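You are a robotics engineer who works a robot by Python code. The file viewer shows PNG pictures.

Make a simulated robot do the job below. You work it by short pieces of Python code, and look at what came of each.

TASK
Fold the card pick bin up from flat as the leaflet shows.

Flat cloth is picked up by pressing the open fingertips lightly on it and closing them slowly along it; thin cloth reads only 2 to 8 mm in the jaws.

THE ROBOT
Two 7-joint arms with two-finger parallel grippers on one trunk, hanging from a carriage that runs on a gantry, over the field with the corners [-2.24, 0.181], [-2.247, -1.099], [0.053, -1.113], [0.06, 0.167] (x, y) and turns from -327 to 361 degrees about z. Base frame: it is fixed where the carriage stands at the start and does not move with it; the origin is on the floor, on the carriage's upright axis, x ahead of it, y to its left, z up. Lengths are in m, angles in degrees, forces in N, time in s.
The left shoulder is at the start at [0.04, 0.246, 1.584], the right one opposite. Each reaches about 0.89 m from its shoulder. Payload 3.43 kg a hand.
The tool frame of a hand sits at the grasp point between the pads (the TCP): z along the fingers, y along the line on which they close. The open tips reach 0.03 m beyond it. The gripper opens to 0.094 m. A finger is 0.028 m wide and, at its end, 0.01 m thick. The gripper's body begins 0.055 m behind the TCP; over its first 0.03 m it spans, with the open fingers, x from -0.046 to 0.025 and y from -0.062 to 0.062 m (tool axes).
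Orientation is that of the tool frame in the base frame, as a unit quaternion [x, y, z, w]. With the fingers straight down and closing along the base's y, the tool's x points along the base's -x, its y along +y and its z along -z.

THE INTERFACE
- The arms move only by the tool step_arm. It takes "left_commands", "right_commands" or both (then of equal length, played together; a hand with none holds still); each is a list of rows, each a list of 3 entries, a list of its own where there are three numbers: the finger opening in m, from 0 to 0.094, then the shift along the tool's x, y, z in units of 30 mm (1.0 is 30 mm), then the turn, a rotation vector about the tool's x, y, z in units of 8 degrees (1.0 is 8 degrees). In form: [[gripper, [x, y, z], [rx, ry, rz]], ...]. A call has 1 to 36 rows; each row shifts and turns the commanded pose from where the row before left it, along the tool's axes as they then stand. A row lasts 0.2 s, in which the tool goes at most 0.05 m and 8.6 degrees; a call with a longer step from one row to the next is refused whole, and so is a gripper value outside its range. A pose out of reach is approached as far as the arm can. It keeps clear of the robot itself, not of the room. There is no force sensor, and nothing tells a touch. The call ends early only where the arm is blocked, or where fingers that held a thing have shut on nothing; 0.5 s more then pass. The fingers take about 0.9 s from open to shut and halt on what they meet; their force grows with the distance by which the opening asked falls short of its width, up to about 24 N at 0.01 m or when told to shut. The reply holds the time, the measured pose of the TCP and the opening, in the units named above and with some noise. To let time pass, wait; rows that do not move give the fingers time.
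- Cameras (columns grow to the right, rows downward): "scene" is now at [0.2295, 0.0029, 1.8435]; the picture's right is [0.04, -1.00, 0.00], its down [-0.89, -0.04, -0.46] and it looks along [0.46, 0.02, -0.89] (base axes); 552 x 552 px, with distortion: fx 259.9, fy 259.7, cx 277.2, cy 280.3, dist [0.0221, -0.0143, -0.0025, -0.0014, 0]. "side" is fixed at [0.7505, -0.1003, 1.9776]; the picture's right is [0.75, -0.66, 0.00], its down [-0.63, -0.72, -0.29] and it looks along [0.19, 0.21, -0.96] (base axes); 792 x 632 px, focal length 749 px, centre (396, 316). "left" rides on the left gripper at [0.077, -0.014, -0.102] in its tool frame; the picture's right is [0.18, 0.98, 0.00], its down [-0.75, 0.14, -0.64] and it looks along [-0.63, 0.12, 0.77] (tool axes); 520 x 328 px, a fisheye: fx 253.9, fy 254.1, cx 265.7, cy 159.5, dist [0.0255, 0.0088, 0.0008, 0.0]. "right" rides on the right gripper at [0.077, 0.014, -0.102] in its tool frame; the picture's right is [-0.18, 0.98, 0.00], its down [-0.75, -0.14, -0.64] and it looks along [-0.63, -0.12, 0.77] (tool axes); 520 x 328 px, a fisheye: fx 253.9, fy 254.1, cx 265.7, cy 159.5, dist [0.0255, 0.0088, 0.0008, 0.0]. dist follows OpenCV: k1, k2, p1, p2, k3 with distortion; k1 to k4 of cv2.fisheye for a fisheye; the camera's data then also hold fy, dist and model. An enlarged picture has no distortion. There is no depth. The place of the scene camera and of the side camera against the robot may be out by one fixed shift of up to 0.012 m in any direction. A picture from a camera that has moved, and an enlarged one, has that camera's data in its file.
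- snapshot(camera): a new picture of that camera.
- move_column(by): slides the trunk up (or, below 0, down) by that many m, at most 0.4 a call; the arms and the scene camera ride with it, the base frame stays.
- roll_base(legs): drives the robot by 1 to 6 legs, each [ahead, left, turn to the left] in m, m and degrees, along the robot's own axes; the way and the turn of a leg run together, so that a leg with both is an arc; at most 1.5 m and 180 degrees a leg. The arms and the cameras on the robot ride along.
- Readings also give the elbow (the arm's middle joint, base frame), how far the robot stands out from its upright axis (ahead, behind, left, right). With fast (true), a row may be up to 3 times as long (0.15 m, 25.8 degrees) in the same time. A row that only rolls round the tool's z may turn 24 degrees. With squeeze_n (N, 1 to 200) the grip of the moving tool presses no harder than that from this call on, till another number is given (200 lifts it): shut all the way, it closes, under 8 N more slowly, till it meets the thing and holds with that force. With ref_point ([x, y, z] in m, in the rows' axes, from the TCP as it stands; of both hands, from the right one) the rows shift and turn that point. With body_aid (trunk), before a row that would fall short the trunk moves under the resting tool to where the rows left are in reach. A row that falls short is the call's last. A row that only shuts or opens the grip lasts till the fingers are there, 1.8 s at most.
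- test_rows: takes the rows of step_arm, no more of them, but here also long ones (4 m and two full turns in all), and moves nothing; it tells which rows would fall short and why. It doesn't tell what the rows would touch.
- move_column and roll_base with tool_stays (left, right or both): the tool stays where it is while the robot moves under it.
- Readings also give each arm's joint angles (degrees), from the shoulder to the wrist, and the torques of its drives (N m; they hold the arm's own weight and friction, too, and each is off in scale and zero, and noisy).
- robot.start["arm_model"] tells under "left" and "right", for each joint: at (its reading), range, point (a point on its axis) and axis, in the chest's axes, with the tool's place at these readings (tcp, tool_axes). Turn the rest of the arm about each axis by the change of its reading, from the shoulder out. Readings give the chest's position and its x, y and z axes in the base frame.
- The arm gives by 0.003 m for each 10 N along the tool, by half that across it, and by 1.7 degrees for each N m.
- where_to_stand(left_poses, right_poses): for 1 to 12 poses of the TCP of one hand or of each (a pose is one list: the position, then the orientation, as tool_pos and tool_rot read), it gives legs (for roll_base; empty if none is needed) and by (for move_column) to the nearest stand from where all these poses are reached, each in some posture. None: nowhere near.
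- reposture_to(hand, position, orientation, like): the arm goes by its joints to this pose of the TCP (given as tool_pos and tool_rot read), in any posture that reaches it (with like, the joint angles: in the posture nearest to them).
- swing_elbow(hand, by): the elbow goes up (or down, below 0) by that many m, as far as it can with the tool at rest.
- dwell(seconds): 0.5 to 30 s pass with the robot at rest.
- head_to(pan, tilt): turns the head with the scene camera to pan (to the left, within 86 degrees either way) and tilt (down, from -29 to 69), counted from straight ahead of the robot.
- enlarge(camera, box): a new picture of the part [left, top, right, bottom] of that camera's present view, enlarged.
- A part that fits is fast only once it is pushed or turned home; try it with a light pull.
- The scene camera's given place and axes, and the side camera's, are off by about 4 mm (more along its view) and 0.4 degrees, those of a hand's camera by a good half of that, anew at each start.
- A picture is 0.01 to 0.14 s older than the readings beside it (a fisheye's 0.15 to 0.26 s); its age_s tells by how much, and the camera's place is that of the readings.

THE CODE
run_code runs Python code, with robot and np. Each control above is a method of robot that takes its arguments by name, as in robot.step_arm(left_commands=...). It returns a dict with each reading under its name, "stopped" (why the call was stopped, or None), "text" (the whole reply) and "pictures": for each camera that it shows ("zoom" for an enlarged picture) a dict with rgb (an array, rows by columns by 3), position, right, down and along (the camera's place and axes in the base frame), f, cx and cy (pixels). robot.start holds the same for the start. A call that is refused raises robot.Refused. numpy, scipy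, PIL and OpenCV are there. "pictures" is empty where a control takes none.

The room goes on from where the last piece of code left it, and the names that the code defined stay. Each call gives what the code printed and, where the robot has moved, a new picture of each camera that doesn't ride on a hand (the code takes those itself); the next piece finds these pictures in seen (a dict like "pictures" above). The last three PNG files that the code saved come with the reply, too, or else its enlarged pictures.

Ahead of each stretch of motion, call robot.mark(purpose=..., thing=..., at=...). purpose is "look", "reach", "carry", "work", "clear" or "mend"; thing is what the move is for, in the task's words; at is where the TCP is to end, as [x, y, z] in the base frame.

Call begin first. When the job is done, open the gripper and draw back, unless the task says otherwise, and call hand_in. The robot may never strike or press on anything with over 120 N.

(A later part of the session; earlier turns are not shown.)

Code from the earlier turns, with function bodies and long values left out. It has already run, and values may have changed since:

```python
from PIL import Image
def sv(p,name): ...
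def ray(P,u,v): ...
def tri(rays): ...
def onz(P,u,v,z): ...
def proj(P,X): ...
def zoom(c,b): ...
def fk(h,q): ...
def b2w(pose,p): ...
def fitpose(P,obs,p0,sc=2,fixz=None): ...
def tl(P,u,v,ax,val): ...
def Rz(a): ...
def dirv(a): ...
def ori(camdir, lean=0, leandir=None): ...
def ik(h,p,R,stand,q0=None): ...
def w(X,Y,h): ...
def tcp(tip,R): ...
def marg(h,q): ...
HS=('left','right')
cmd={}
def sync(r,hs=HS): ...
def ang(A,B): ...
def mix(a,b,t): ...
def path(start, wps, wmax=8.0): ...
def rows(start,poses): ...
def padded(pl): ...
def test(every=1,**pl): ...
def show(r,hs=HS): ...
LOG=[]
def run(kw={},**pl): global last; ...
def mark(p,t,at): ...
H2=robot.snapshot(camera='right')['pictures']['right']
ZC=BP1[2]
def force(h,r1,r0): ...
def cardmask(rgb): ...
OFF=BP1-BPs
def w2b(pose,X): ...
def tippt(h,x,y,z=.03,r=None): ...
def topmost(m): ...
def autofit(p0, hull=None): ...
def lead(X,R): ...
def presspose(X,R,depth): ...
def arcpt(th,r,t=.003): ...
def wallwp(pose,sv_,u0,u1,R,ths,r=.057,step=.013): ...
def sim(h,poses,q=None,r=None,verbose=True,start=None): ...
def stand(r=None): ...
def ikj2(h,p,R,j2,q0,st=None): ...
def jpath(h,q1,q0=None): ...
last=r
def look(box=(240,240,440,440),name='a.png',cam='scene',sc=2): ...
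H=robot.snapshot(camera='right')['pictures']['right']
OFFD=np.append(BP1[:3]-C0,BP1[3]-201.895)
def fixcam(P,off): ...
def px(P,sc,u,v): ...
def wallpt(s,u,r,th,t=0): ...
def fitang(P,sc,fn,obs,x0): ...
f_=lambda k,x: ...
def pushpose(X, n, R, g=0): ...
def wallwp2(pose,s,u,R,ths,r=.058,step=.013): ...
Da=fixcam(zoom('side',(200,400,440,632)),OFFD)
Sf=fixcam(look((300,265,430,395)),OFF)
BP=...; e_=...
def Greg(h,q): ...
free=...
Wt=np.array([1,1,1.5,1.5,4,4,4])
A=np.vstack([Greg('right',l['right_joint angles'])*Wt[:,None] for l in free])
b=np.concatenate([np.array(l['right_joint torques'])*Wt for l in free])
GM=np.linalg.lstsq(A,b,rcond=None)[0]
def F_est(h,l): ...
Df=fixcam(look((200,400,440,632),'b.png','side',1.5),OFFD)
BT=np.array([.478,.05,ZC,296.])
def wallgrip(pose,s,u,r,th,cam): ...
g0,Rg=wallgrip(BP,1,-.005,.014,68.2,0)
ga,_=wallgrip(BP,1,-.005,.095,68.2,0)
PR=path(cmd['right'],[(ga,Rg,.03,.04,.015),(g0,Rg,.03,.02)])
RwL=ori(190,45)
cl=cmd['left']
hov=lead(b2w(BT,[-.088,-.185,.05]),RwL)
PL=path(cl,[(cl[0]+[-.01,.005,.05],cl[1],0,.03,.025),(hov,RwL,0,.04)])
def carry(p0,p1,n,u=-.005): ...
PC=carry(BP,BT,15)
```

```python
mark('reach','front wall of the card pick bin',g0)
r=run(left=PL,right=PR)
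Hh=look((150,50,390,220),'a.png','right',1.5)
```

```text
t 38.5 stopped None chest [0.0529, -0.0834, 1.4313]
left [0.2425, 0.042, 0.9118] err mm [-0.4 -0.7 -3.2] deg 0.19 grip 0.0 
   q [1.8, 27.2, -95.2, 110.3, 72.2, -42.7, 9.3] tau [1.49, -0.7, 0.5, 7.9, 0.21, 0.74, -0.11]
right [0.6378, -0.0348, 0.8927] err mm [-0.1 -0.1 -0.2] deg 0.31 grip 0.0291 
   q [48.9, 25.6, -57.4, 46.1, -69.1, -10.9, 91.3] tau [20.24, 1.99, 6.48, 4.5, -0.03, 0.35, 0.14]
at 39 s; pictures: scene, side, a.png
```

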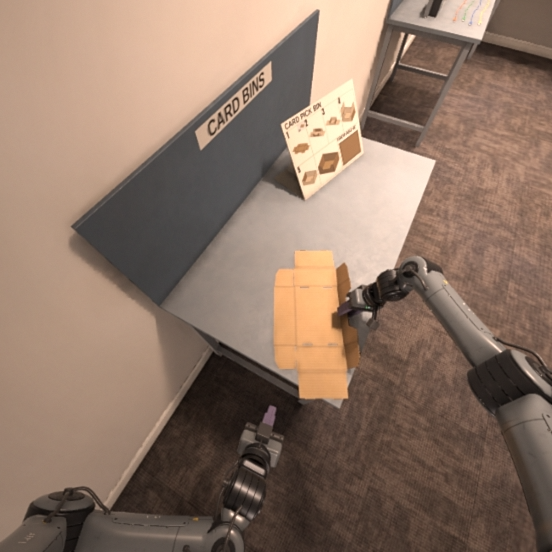

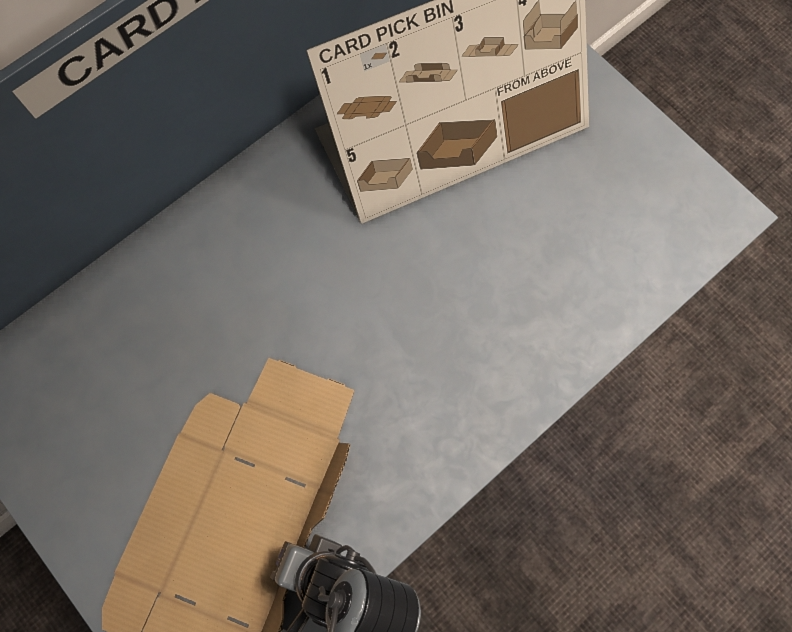

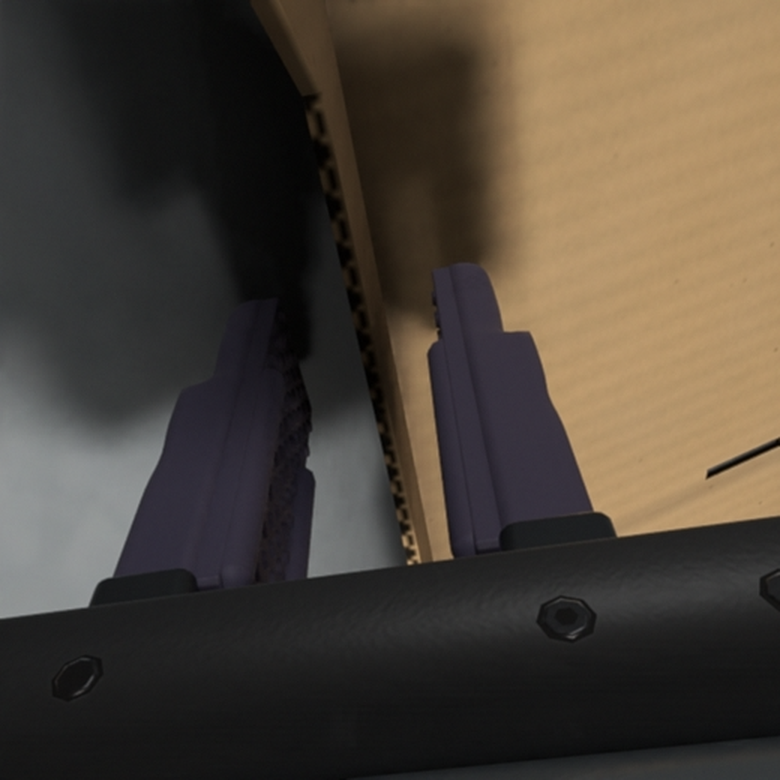

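```python
mark('carry','card pick bin',PC[-1][0])
r=run(right=[(g0,Rg,0.)]+PC);show(r,['left'])
Sf=fixcam(look((200,255,420,475)),OFF)
```

```text
t 42.9 stopped None chest [0.053, -0.0827, 1.4303]
right [0.5419, 0.0863, 0.8995] err mm [ 0.1 -0.4  1.5] deg 0.11 grip 0.0018 
   q [60.6, 10.1, -90.2, 58.5, -66.3, -24.2, 43.2] tau [20.26, -2.89, 7.95, 2.6, -0.1, -0.25, 0.14]
t 42.9 stopped None chest [0.053, -0.0827, 1.4303]
left [0.2425, 0.042, 0.9118] err mm [-0.4 -0.7 -3.2] deg 0.19 grip 0.0 
   q [1.8, 27.2, -95.2, 110.1, 72.0, -42.7, 9.5] tau [1.61, -0.72, 0.4, 7.78, 0.21, 0.74, -0.11]
at 43 s; pictures: scene, side, a.png
```

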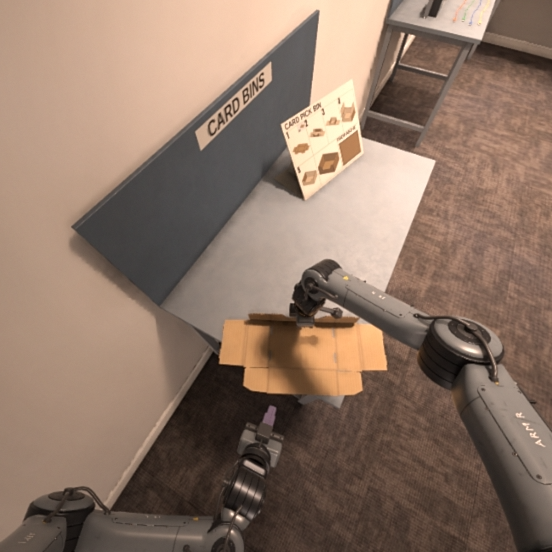

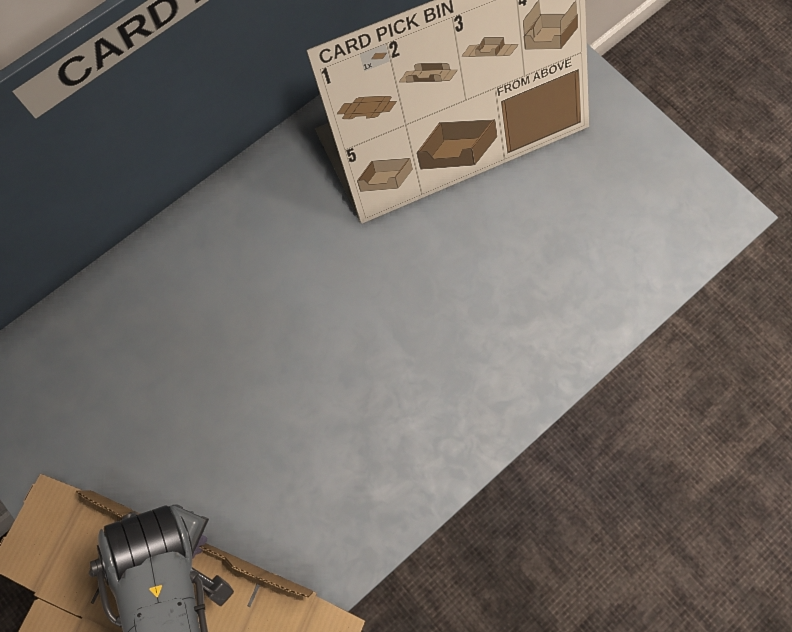

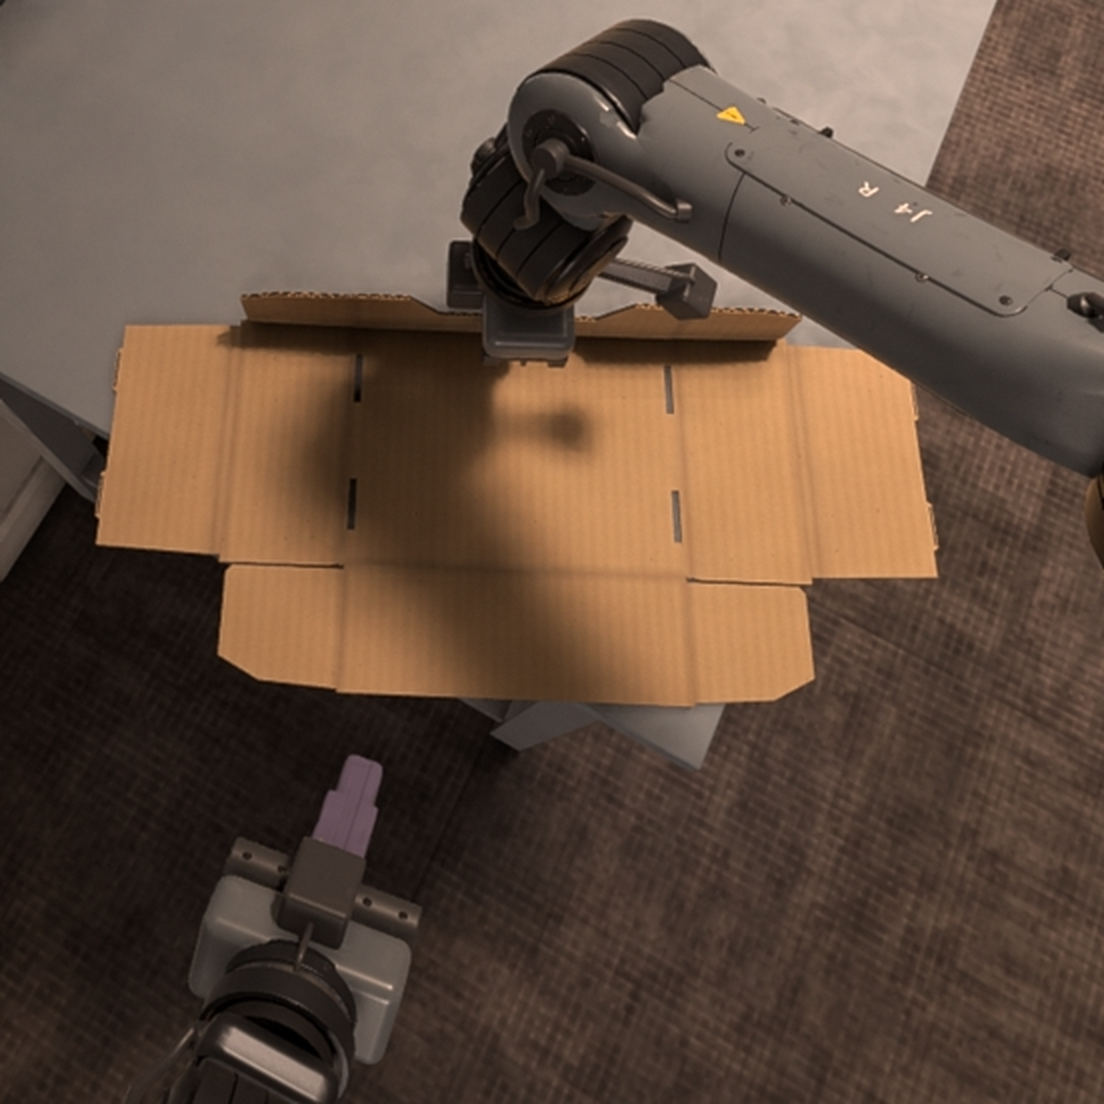

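```python
BP,e_=fitpose(Sf,{'slotFL':(352,504),'slotFR':(359,378),'slotNL':(677,516),'slotNR':(669,389),'near_in_L':(937,577),'far_in_L':(96,544),'far_in_R':(126,325),'backF':(336,692),'backN':(696,705)},BT);print(BP,e_);BP[2]=ZC
print('left hold was',F_est('left',LOG[7]),F_est('left',LOG[12]))
sync(last,['left']);cr=cmd['right'];Rr=cr[1]
zin=min((Rr@[sx*.013,sy*.055,.03])[2] for sx in(-1,1) for sy in(-1,1))
ph=cr[0].copy();ph[2]=ZC-zin-.006
PR=[(cr[0]-[0,0,.002],Rr,.03),(cr[0]-[0,0,.003],Rr,.06)]+[(cr[0]-[0,0,.003+.002*k],Rr,.094) for k in range(1,5)];PR+=path(PR[-1],[(ph,Rr,.094,.004)])
PL=path(cmd['left'],[(lead(b2w(BP,[-.085,-.17,-.026]),RwL),RwL,0,.02)])
def wallwp3(pose,s,u,R,ths,r=.058,step=.013):
    o=[]
    for th in ths:
        a=np.radians(th);n=Rz(pose[3])@[0,s,0];sy=-np.sign(R[:,1]@n)
        o.append((b2w(pose,wallpt(s,u,r,th,.0015))-R@[-.0135,sy*.007,.03],R,0,step,.006))
    return o
PF=path(PL[-1],[(lead(b2w(BP,[-.085,-.136,-.026]),RwL),RwL,0,.014,.008)]+wallwp3(BP,-1,-.092,RwL,[0,15,30,45,60,75,90,102,114]))
test(left=[cmd['left']]*(len(PR)-len(PL))+PL+PF,right=PR)
mark('reach','floor and back wall of the card pick bin',PL[-1][0])
r=run(left=[cmd['left']]*(len(PR)-len(PL))+PL,right=PR);print(F_est('right',r))
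Sf=fixcam(look((200,255,420,475)),OFF)
```

```text
[  0.4762   0.0485   0.854  296.0049] 0.6588923051485551
left hold was [ 3.1    -0.0232 -9.0589] [  3.8334  -1.5884 -11.3029]
21 rows: every row is in reach
t 45.0 stopped None chest [0.0516, -0.0837, 1.4311]
left [0.2543, 0.0463, 0.8396] err mm [-1.6  1.3  0.6] deg 0.19 grip 0.0 
   q [2.9, 25.2, -93.5, 95.5, 59.7, -38.9, 25.5] tau [2.84, -0.48, 0.68, 7.81, 0.49, 0.6, -0.12]
right [0.5431, 0.086, 0.8854] err mm [ 1.3 -0.7  4.4] deg 0.96 grip 0.0939 
   q [59.9, 8.4, -90.6, 54.5, -65.3, -22.9, 40.9] tau [16.72, -3.43, 5.75, 1.8, 0.74, -0.23, 0.19]
[  1.4307   2.8957 -10.2502]
at 45 s; pictures: scene, side, a.png
```

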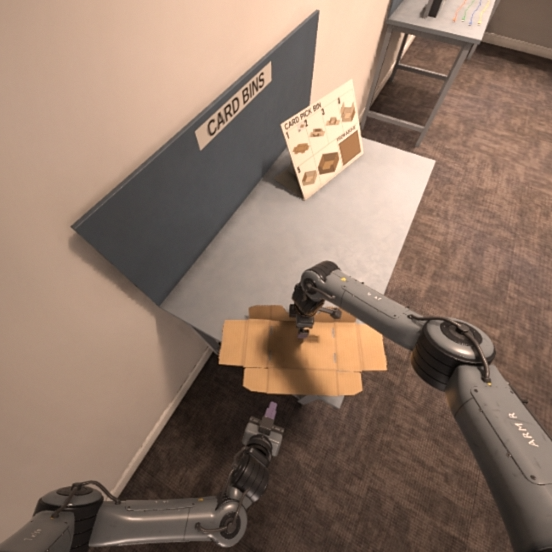

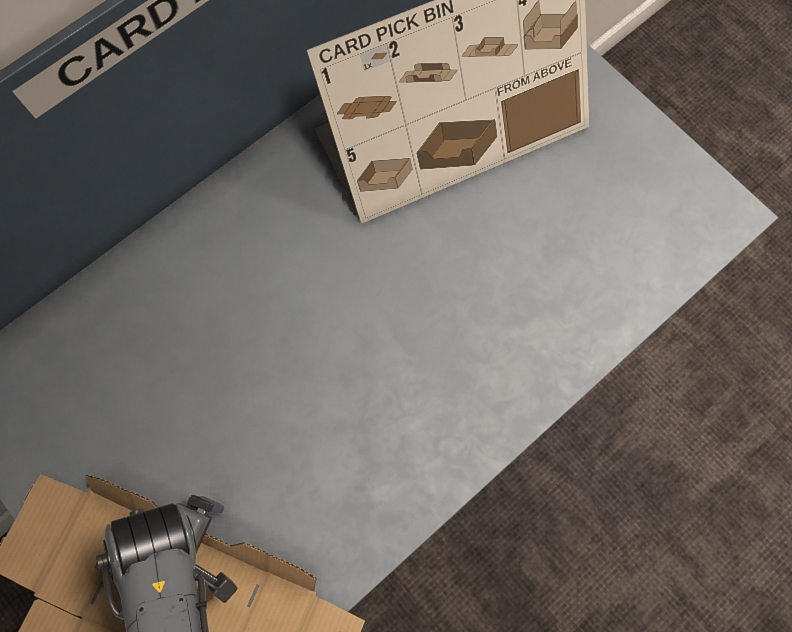

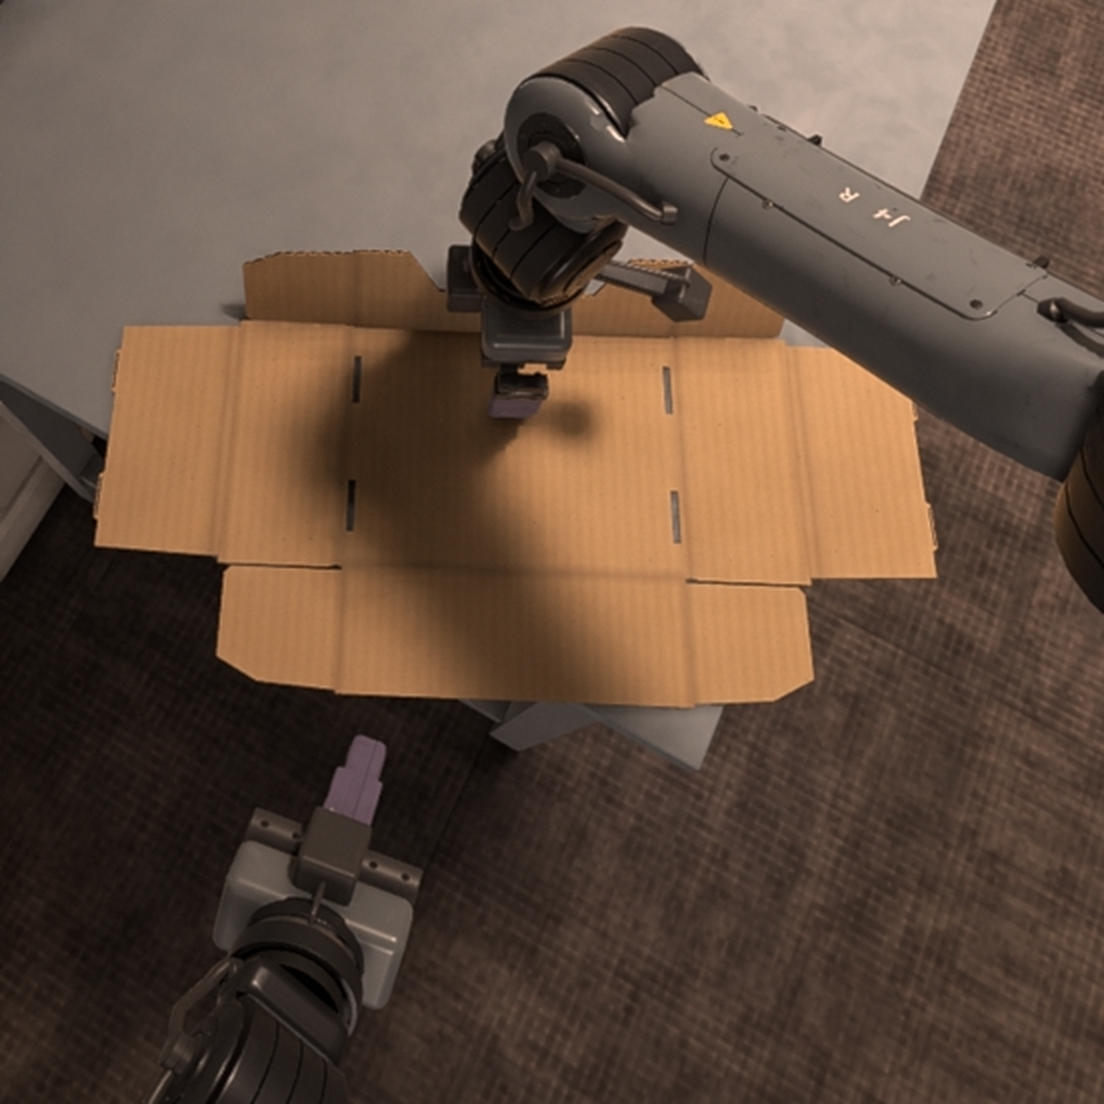

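```python
def run(kw={},tol=.013,**pl):
    global last
    pl,n=padded(pl)
    for i in range(0,n,36):
        r=robot.step_arm(**{h+'_commands':rows(cmd[h],v[i:i+36]) for h,v in pl.items()},**kw);last=r;LOG.append({k:v for k,v in r.items() if k!='pictures'})
        for h,v in pl.items(): cmd[h]=v[i:i+36][-1]
        bad=r['stopped'] or any(np.linalg.norm(np.array(r[h+'_tool_pos'])-cmd[h][0])>tol for h in pl)
        if bad: show(r,pl);print(r['text']);raise RuntimeError('stopped')
    show(r,pl);print('   F(uvh)',{h:(Rz(BP[3]).T@F_est(h,r)).round(1) for h in HS});return r
cr=cmd['right']
mark('work','back wall of the card pick bin',PF[-1][0])
r=run(left=PF+[PF[-1]],right=[(cr[0]-[0,0,.003],cr[1],.094)])
Sa=fixcam(look((240,290,380,430),'b.png'),OFF)
PF=path(cmd['left'],wallwp3(BP,-1,-.092,RwL,[95,75,60,48],step=.018))
mark('clear','back wall of the card pick bin',PF[-1][0])
r=run(left=PF)
Sf=fixcam(look((240,290,380,430)),OFF)
```

```text
t 48.0 stopped None chest [0.0528, -0.0842, 1.431]
left [0.3593, 0.0953, 0.9197] err mm [1.3 0.2 2.4] deg 0.23 grip 0.0 
   q [12.2, 28.3, -83.2, 106.8, 47.3, -53.0, 25.6] tau [9.18, -0.44, 3.98, 7.79, 0.71, 1.28, -0.12]
right [0.5446, 0.0871, 0.8851] err mm [2.8 0.4 7.1] deg 1.17 grip 0.094 
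   q [59.9, 8.0, -90.6, 53.5, -65.3, -22.5, 40.5] tau [13.58, -3.37, 4.43, 2.09, 0.64, -0.03, 0.15]
   F(uvh) {'left': array([ 0.7,  4.9, -1.7]), 'right': array([ -2.6,   1.7, -15.6])}
t 49.9 stopped None chest [0.0542, -0.0826, 1.4301]
left [0.3027, 0.0682, 0.9064] err mm [0.5 0.3 0.6] deg 0.21 grip 0.0 
   q [8.0, 27.7, -90.6, 107.6, 61.0, -48.4, 18.0] tau [4.28, -0.18, 1.92, 7.82, 0.4, 0.74, -0.08]
   F(uvh) {'left': array([-0.7,  1.4, -1.6]), 'right': array([ -2.3,   2.5, -15.6])}
at 50 s; pictures: scene, side, b.png, a.png
```

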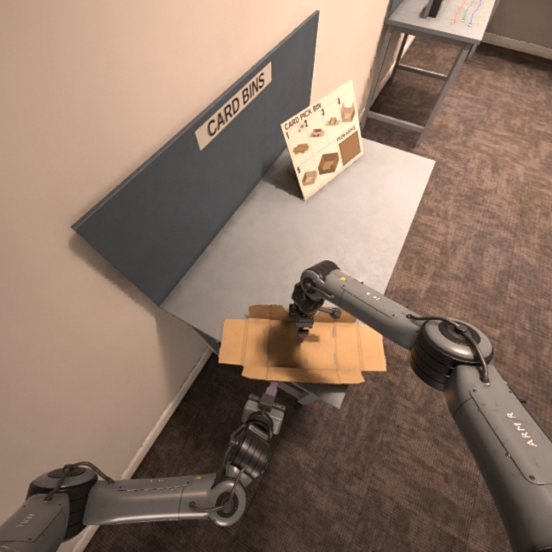

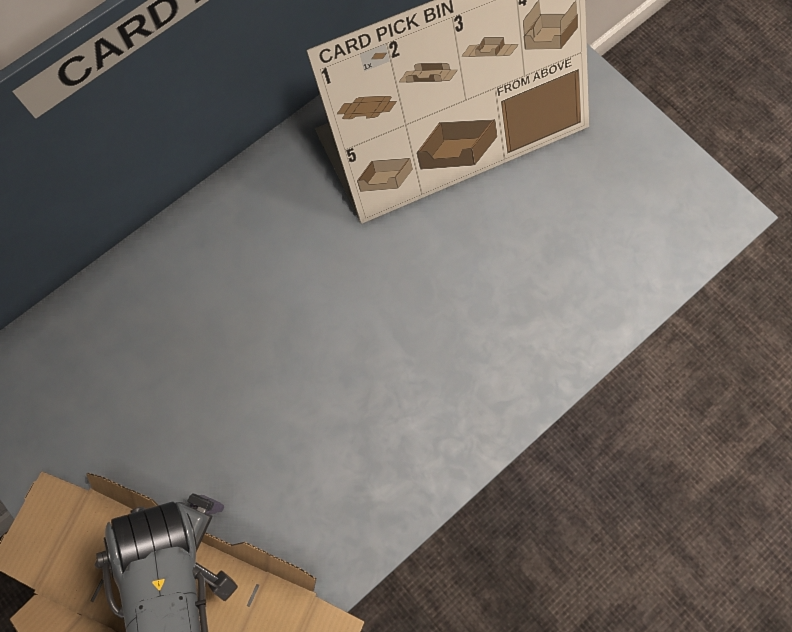

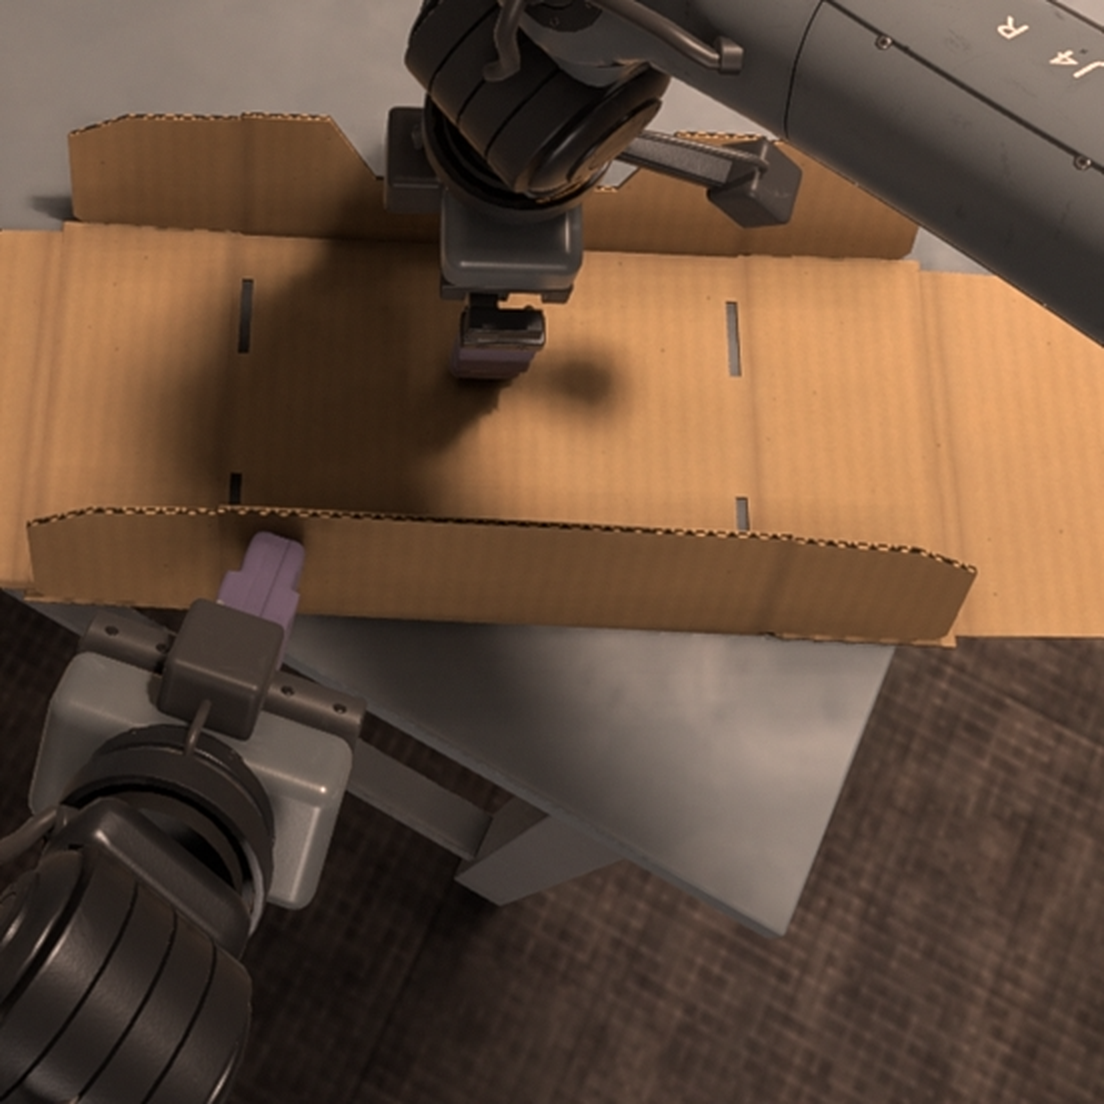

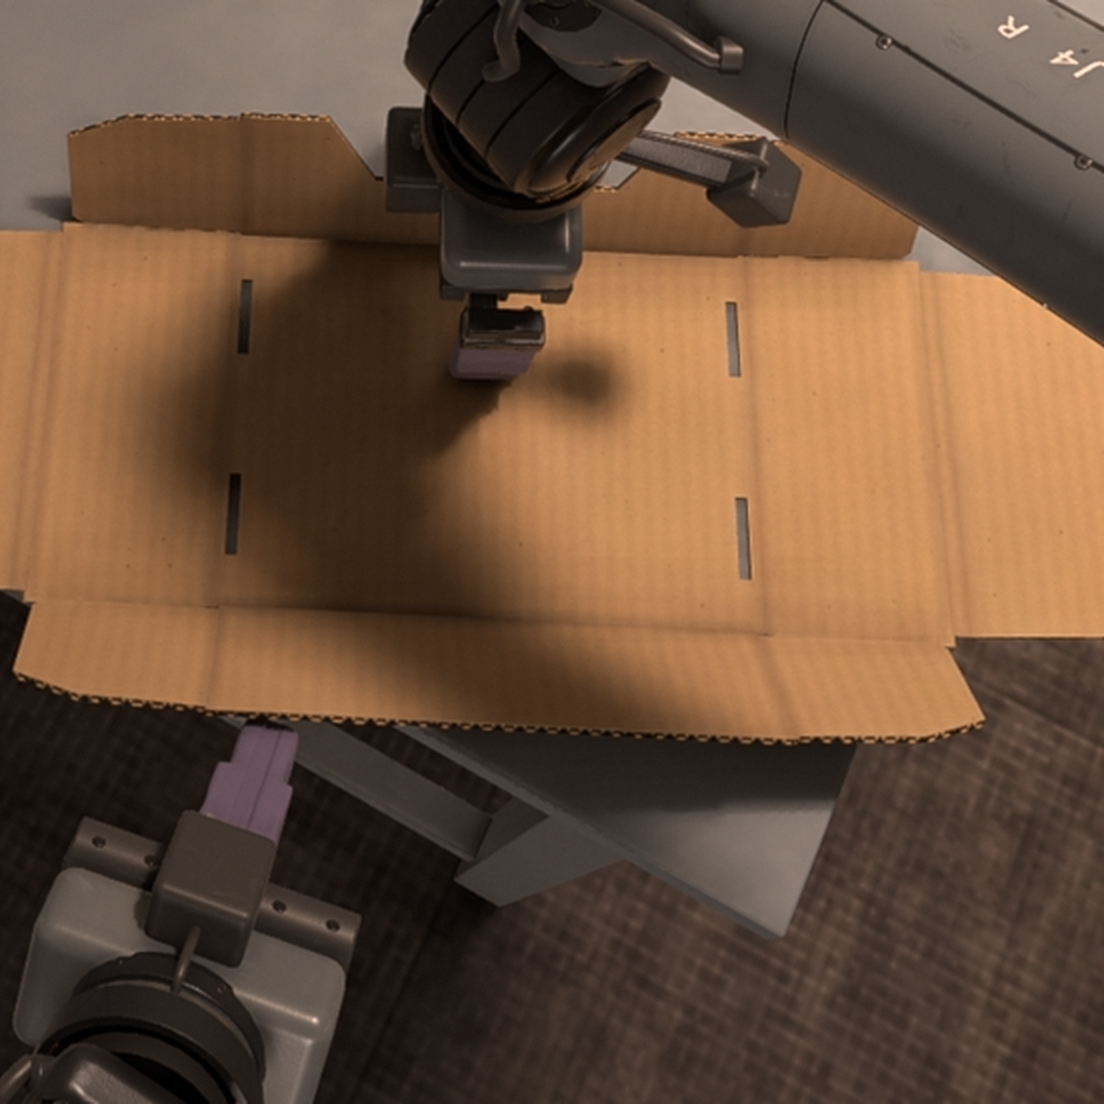

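```python
BP,e_=fitpose(Sf,{'slotFL':(233,514),'slotFR':(245,317),'slotNL':(744,538),'slotNR':(733,339),'far_out_R':(64,223),'near_out_R':(919,262),'near_out_L':(955,647)},BP);print(BP,e_);BP[2]=ZC
fb=lambda k,x:wallpt(-1,k,.0725,x[0])
print('max',fitang(Sa,2,fb,[(-.106,(220,509)),(.106,(781,538))],[110]))
print('rest',fitang(Sf,2,fb,[(-.106,(205,711)),(.106,(797,742))],[70]))
print('front',fitang(Sf,2,f_,[(-.07,(331,118)),(-.106,(241,115))],[70]))
```

```text
[  0.4769   0.0496   0.8513 295.2696] 0.9596764652399088
max (array([109.1]), np.float64(6.8))
rest (array([51.8]), np.float64(1.5))
front (array([68.4]), np.float64(0.6))
at 50 s; pictures: none, as the robot has not moved
```

```python
def flatwp(pose,s,u,az,ths,r=.063,step=.012):
    o=[]
    for th in ths:
        ln=np.interp(th,[75,150],[45,27]);R=ori(np.interp(th,[60,130],az),ln);n=Rz(pose[3])@[0,s,0];sy=-np.sign(R[:,1]@n)
        if ln<=180-th: p=b2w(pose,wallpt(s,u,r,th,.0015))-R@[-.0135,sy*.005,.03]
        else: p=b2w(pose,wallpt(s,u,r-.027,th,.0015))-R@[.0135,sy*.005,.03]
        o.append((p,R,0,step if th<155 else .006,.005))
    return o
PF=path(cmd['left'],flatwp(BP,-1,-.088,[190,200],[62,75,90,105,120,135,145,152,165,177]))
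test(left=PF)
mark('work','back wall of the card pick bin',PF[-1][0])
r=run(left=PF)
Sf=fixcam(look((240,290,380,430)),OFF)
H=robot.snapshot(camera='right')['pictures']['right'];H2=robot.snapshot(camera='left')['pictures']['left'];Image.fromarray(np.vstack([H['rgb'],H2['rgb']])).resize((1040,1312),Image.LANCZOS).save('b.png')
```

```text
13 rows: every row is in reach
t 53.0 stopped None chest [0.0538, -0.0821, 1.4305]
left [0.4016, 0.1064, 0.9016] err mm [-1.2 -0.2 13.3] deg 0.77 grip 0.0 
   q [5.6, 14.0, -58.8, 98.0, 31.8, -70.2, 23.8] tau [3.5, -1.07, 0.45, -0.72, -0.71, 0.63, -0.12]
time: 53.0
left_tool_pos: [0.4016, 0.1064, 0.9016]
left_tool_rot: [-0.174, 0.956, 0.043, 0.233]
left_gripper_width: 0.0
left_joint angles: [5.6, 14.0, -58.8, 98.0, 31.8, -70.2, 23.8]
left_joint torques: [3.5, -1.07, 0.45, -0.72, -0.71, 0.63, -0.12]
left_elbow: [0.0024, 0.2265, 1.098]
right_tool_pos: [0.5447, 0.0874, 0.885]
right_tool_rot: [0.849, -0.528, 0.014, -0.02]
right_gripper_width: 0.0938
right_joint angles: [59.9, 8.0, -90.7, 53.4, -65.4, -22.4, 40.4]
right_joint torques: [13.27, -4.03, 4.82, 2.61, 1.01, 0.13, 0.27]
right_elbow: [0.4695, -0.1748, 1.2595]
left joints allow a turn about the tool's z of: [360.0, -80.0]
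trunk travel left (down, up): [-0.584, 0.197]
robot x, y, heading: [0.0526, -0.0808, 25.8]
stands out: [0.587, 0.094, 0.375, 0.333]
chest position: [0.0538, -0.0821, 1.4305]
chest axes: [[0.9004, 0.435, 0.0006], [-0.435, 0.9004, 0.0004], [-0.0004, -0.0006, 1.0]]
head pan, tilt: [2.4, 62.7]
Traceback (most recent call last):
  File "code40", line 13, in <module>
    r=run(left=PF)
  File "code38", line 9, in run
    if bad: show(r,pl);print(r['text']);raise RuntimeError('stopped')
                                        ^^^^^^^^^^^^^^^^^^^^^^^^^^^^^
RuntimeError: stopped
at 53 s; pictures: scene, side
```

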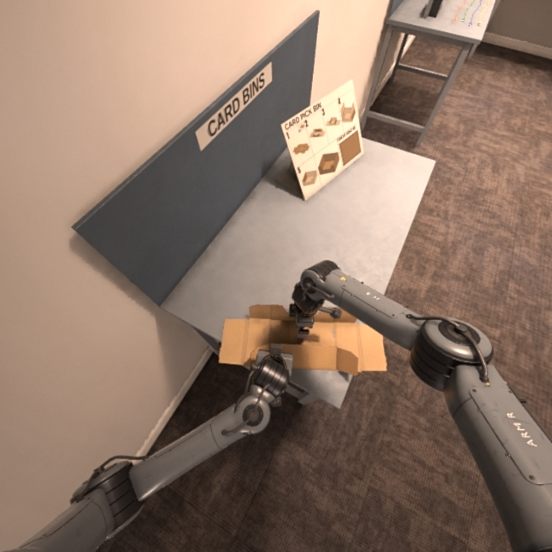

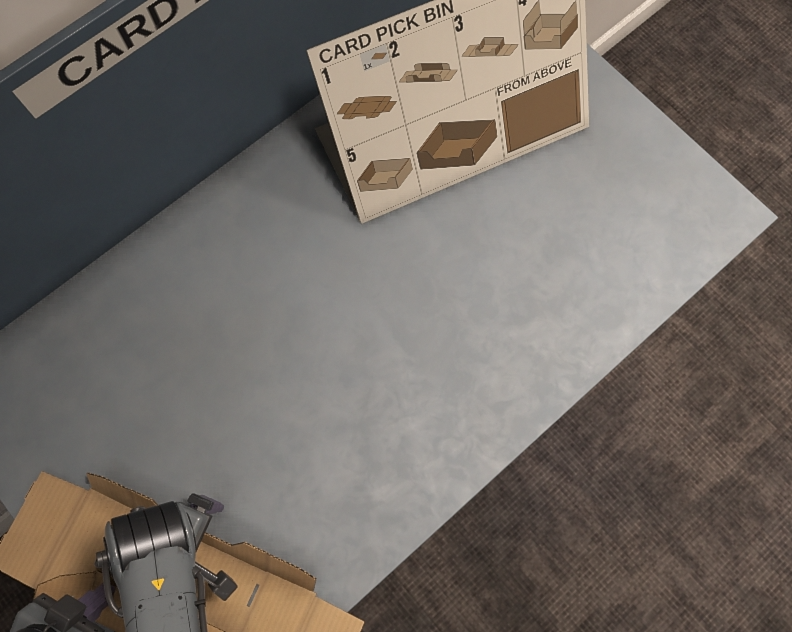

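```python
print({h:(Rz(BP[3]).T@F_est(h,last)).round(1) for h in HS},w2b(BP,tippt('left',.0135,0)),w2b(BP,tippt('left',-.0135,0)))
Sf=fixcam(look((240,290,380,430)),OFF)
H=robot.snapshot(camera='right')['pictures']['right'];H2=robot.snapshot(camera='left')['pictures']['left'];Image.fromarray(np.vstack([H['rgb'],H2['rgb']])).resize((1040,1312),Image.LANCZOS).save('b.png')
Df=fixcam(look((0,480,190,632),'c.png','side',1),OFFD)
```

```text
{'left': array([  7.5,  13.1, -31.6]), 'right': array([ -4.1,   2.1, -16.4])} [-0.0834 -0.042   0.0155] [-0.0814 -0.0181  0.0279]
at 54 s; pictures: a.png, b.png, c.png
```

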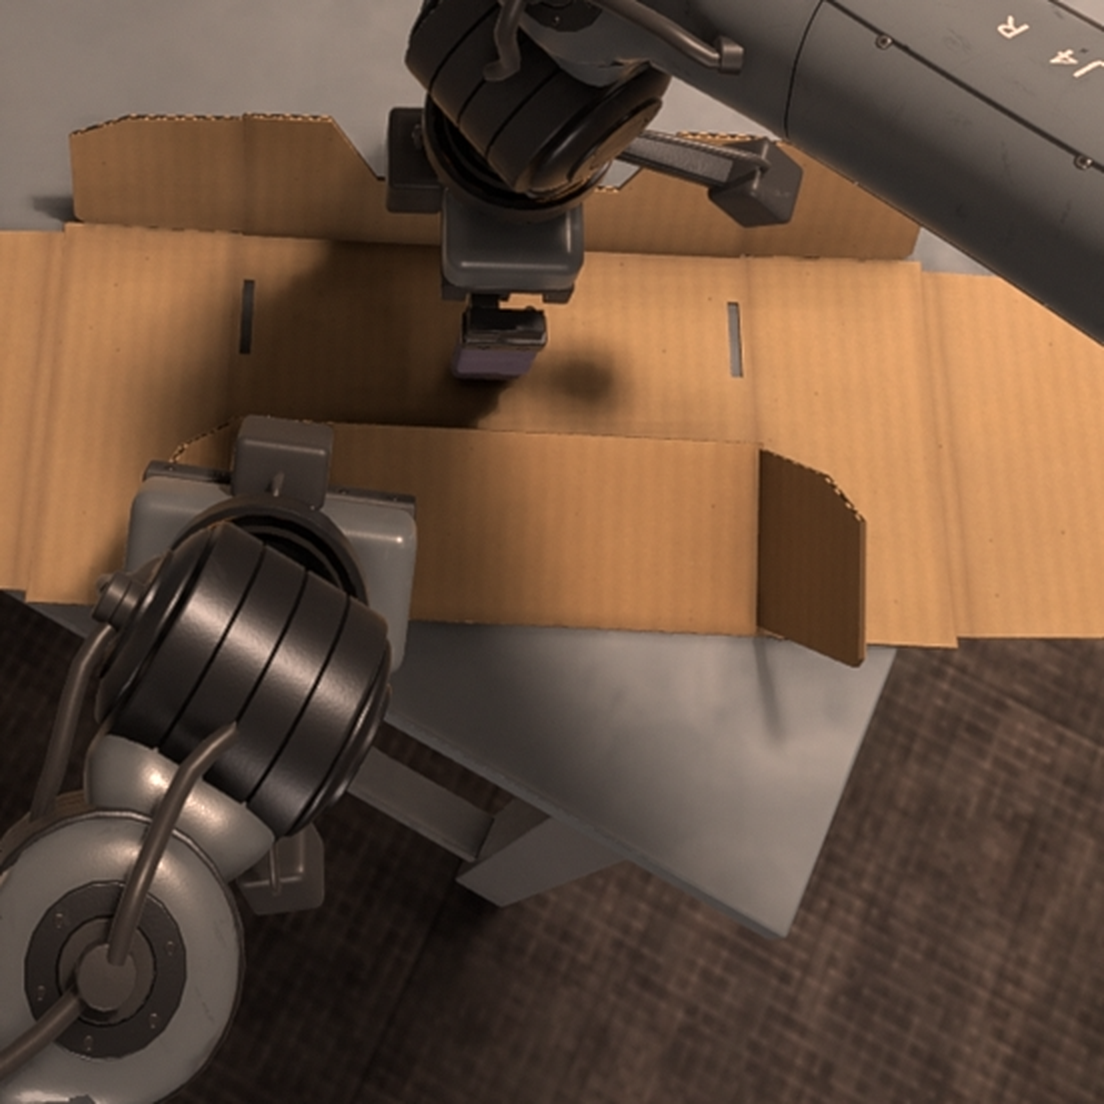

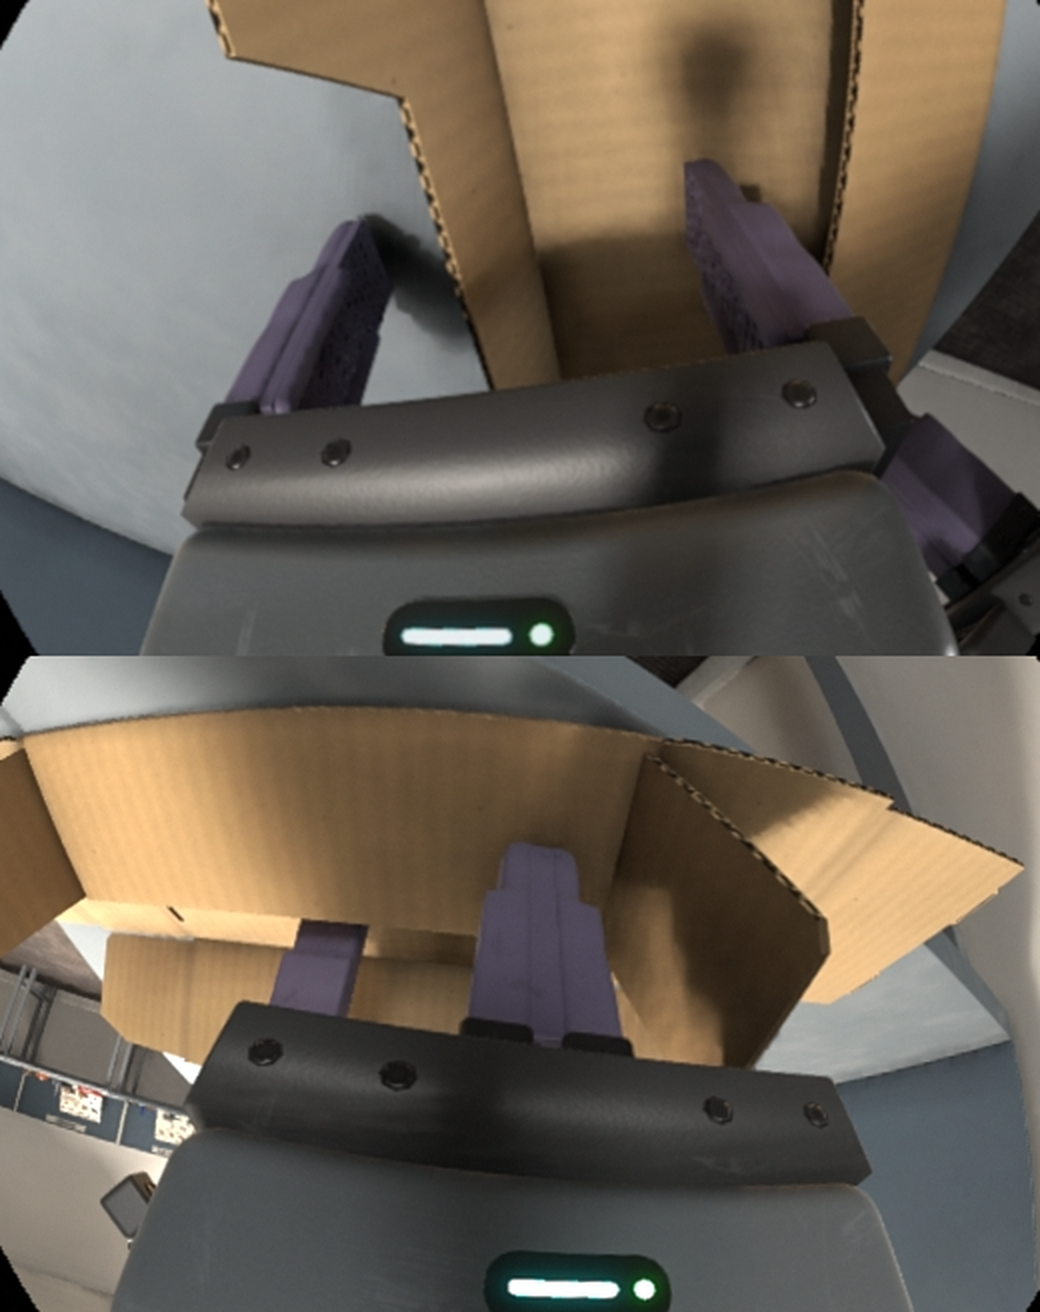

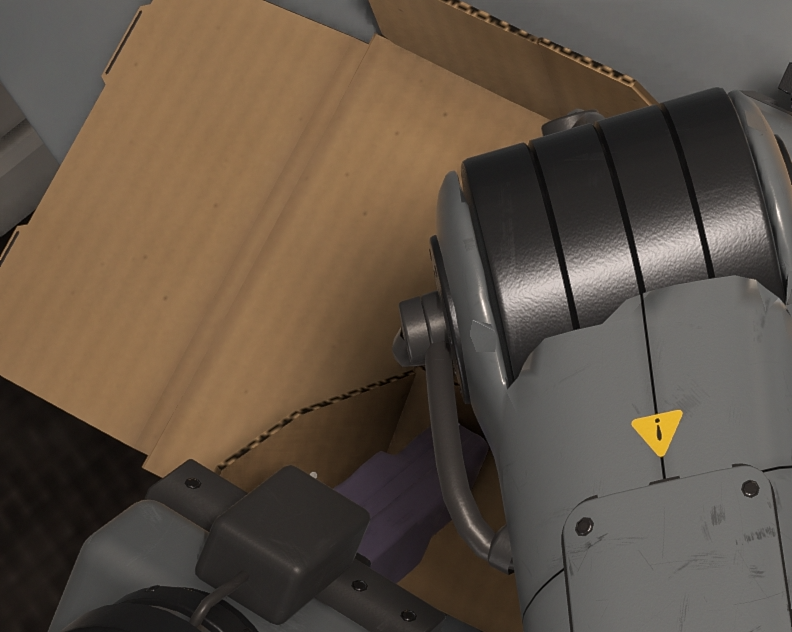

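```python
print(fitang(Sf,2,fb,[(.106,(762,441))],[150]))
wp=flatwp(BP,-1,-.088,[190,200],[152,140,125,110,95,80,65,52],step=.014)
PF=path(cmd['left'],wp)
mark('mend','back wall of the card pick bin',PF[-1][0])
r=run(left=PF)
Sf=fixcam(look((240,290,380,430)),OFF)
H=robot.snapshot(camera='right')['pictures']['right'];H2=robot.snapshot(camera='left')['pictures']['left'];Image.fromarray(np.vstack([H['rgb'],H2['rgb']])).resize((1040,1312),Image.LANCZOS).save('b.png')
```

```text
(array([165.4]), np.float64(1.1))
t 56.2 stopped None chest [0.0542, -0.0826, 1.4304]
left [0.3065, 0.0706, 0.9144] err mm [1.9 1.4 1.9] deg 0.3 grip 0.0 
   q [10.4, 28.0, -92.6, 108.5, 62.2, -50.3, 18.5] tau [4.59, -0.13, 2.07, 8.14, 0.39, 0.7, -0.12]
   F(uvh) {'left': array([-1. ,  0.6, -0.7]), 'right': array([ -2. ,   2.3, -15.3])}
at 56 s; pictures: scene, side, a.png, b.png
```

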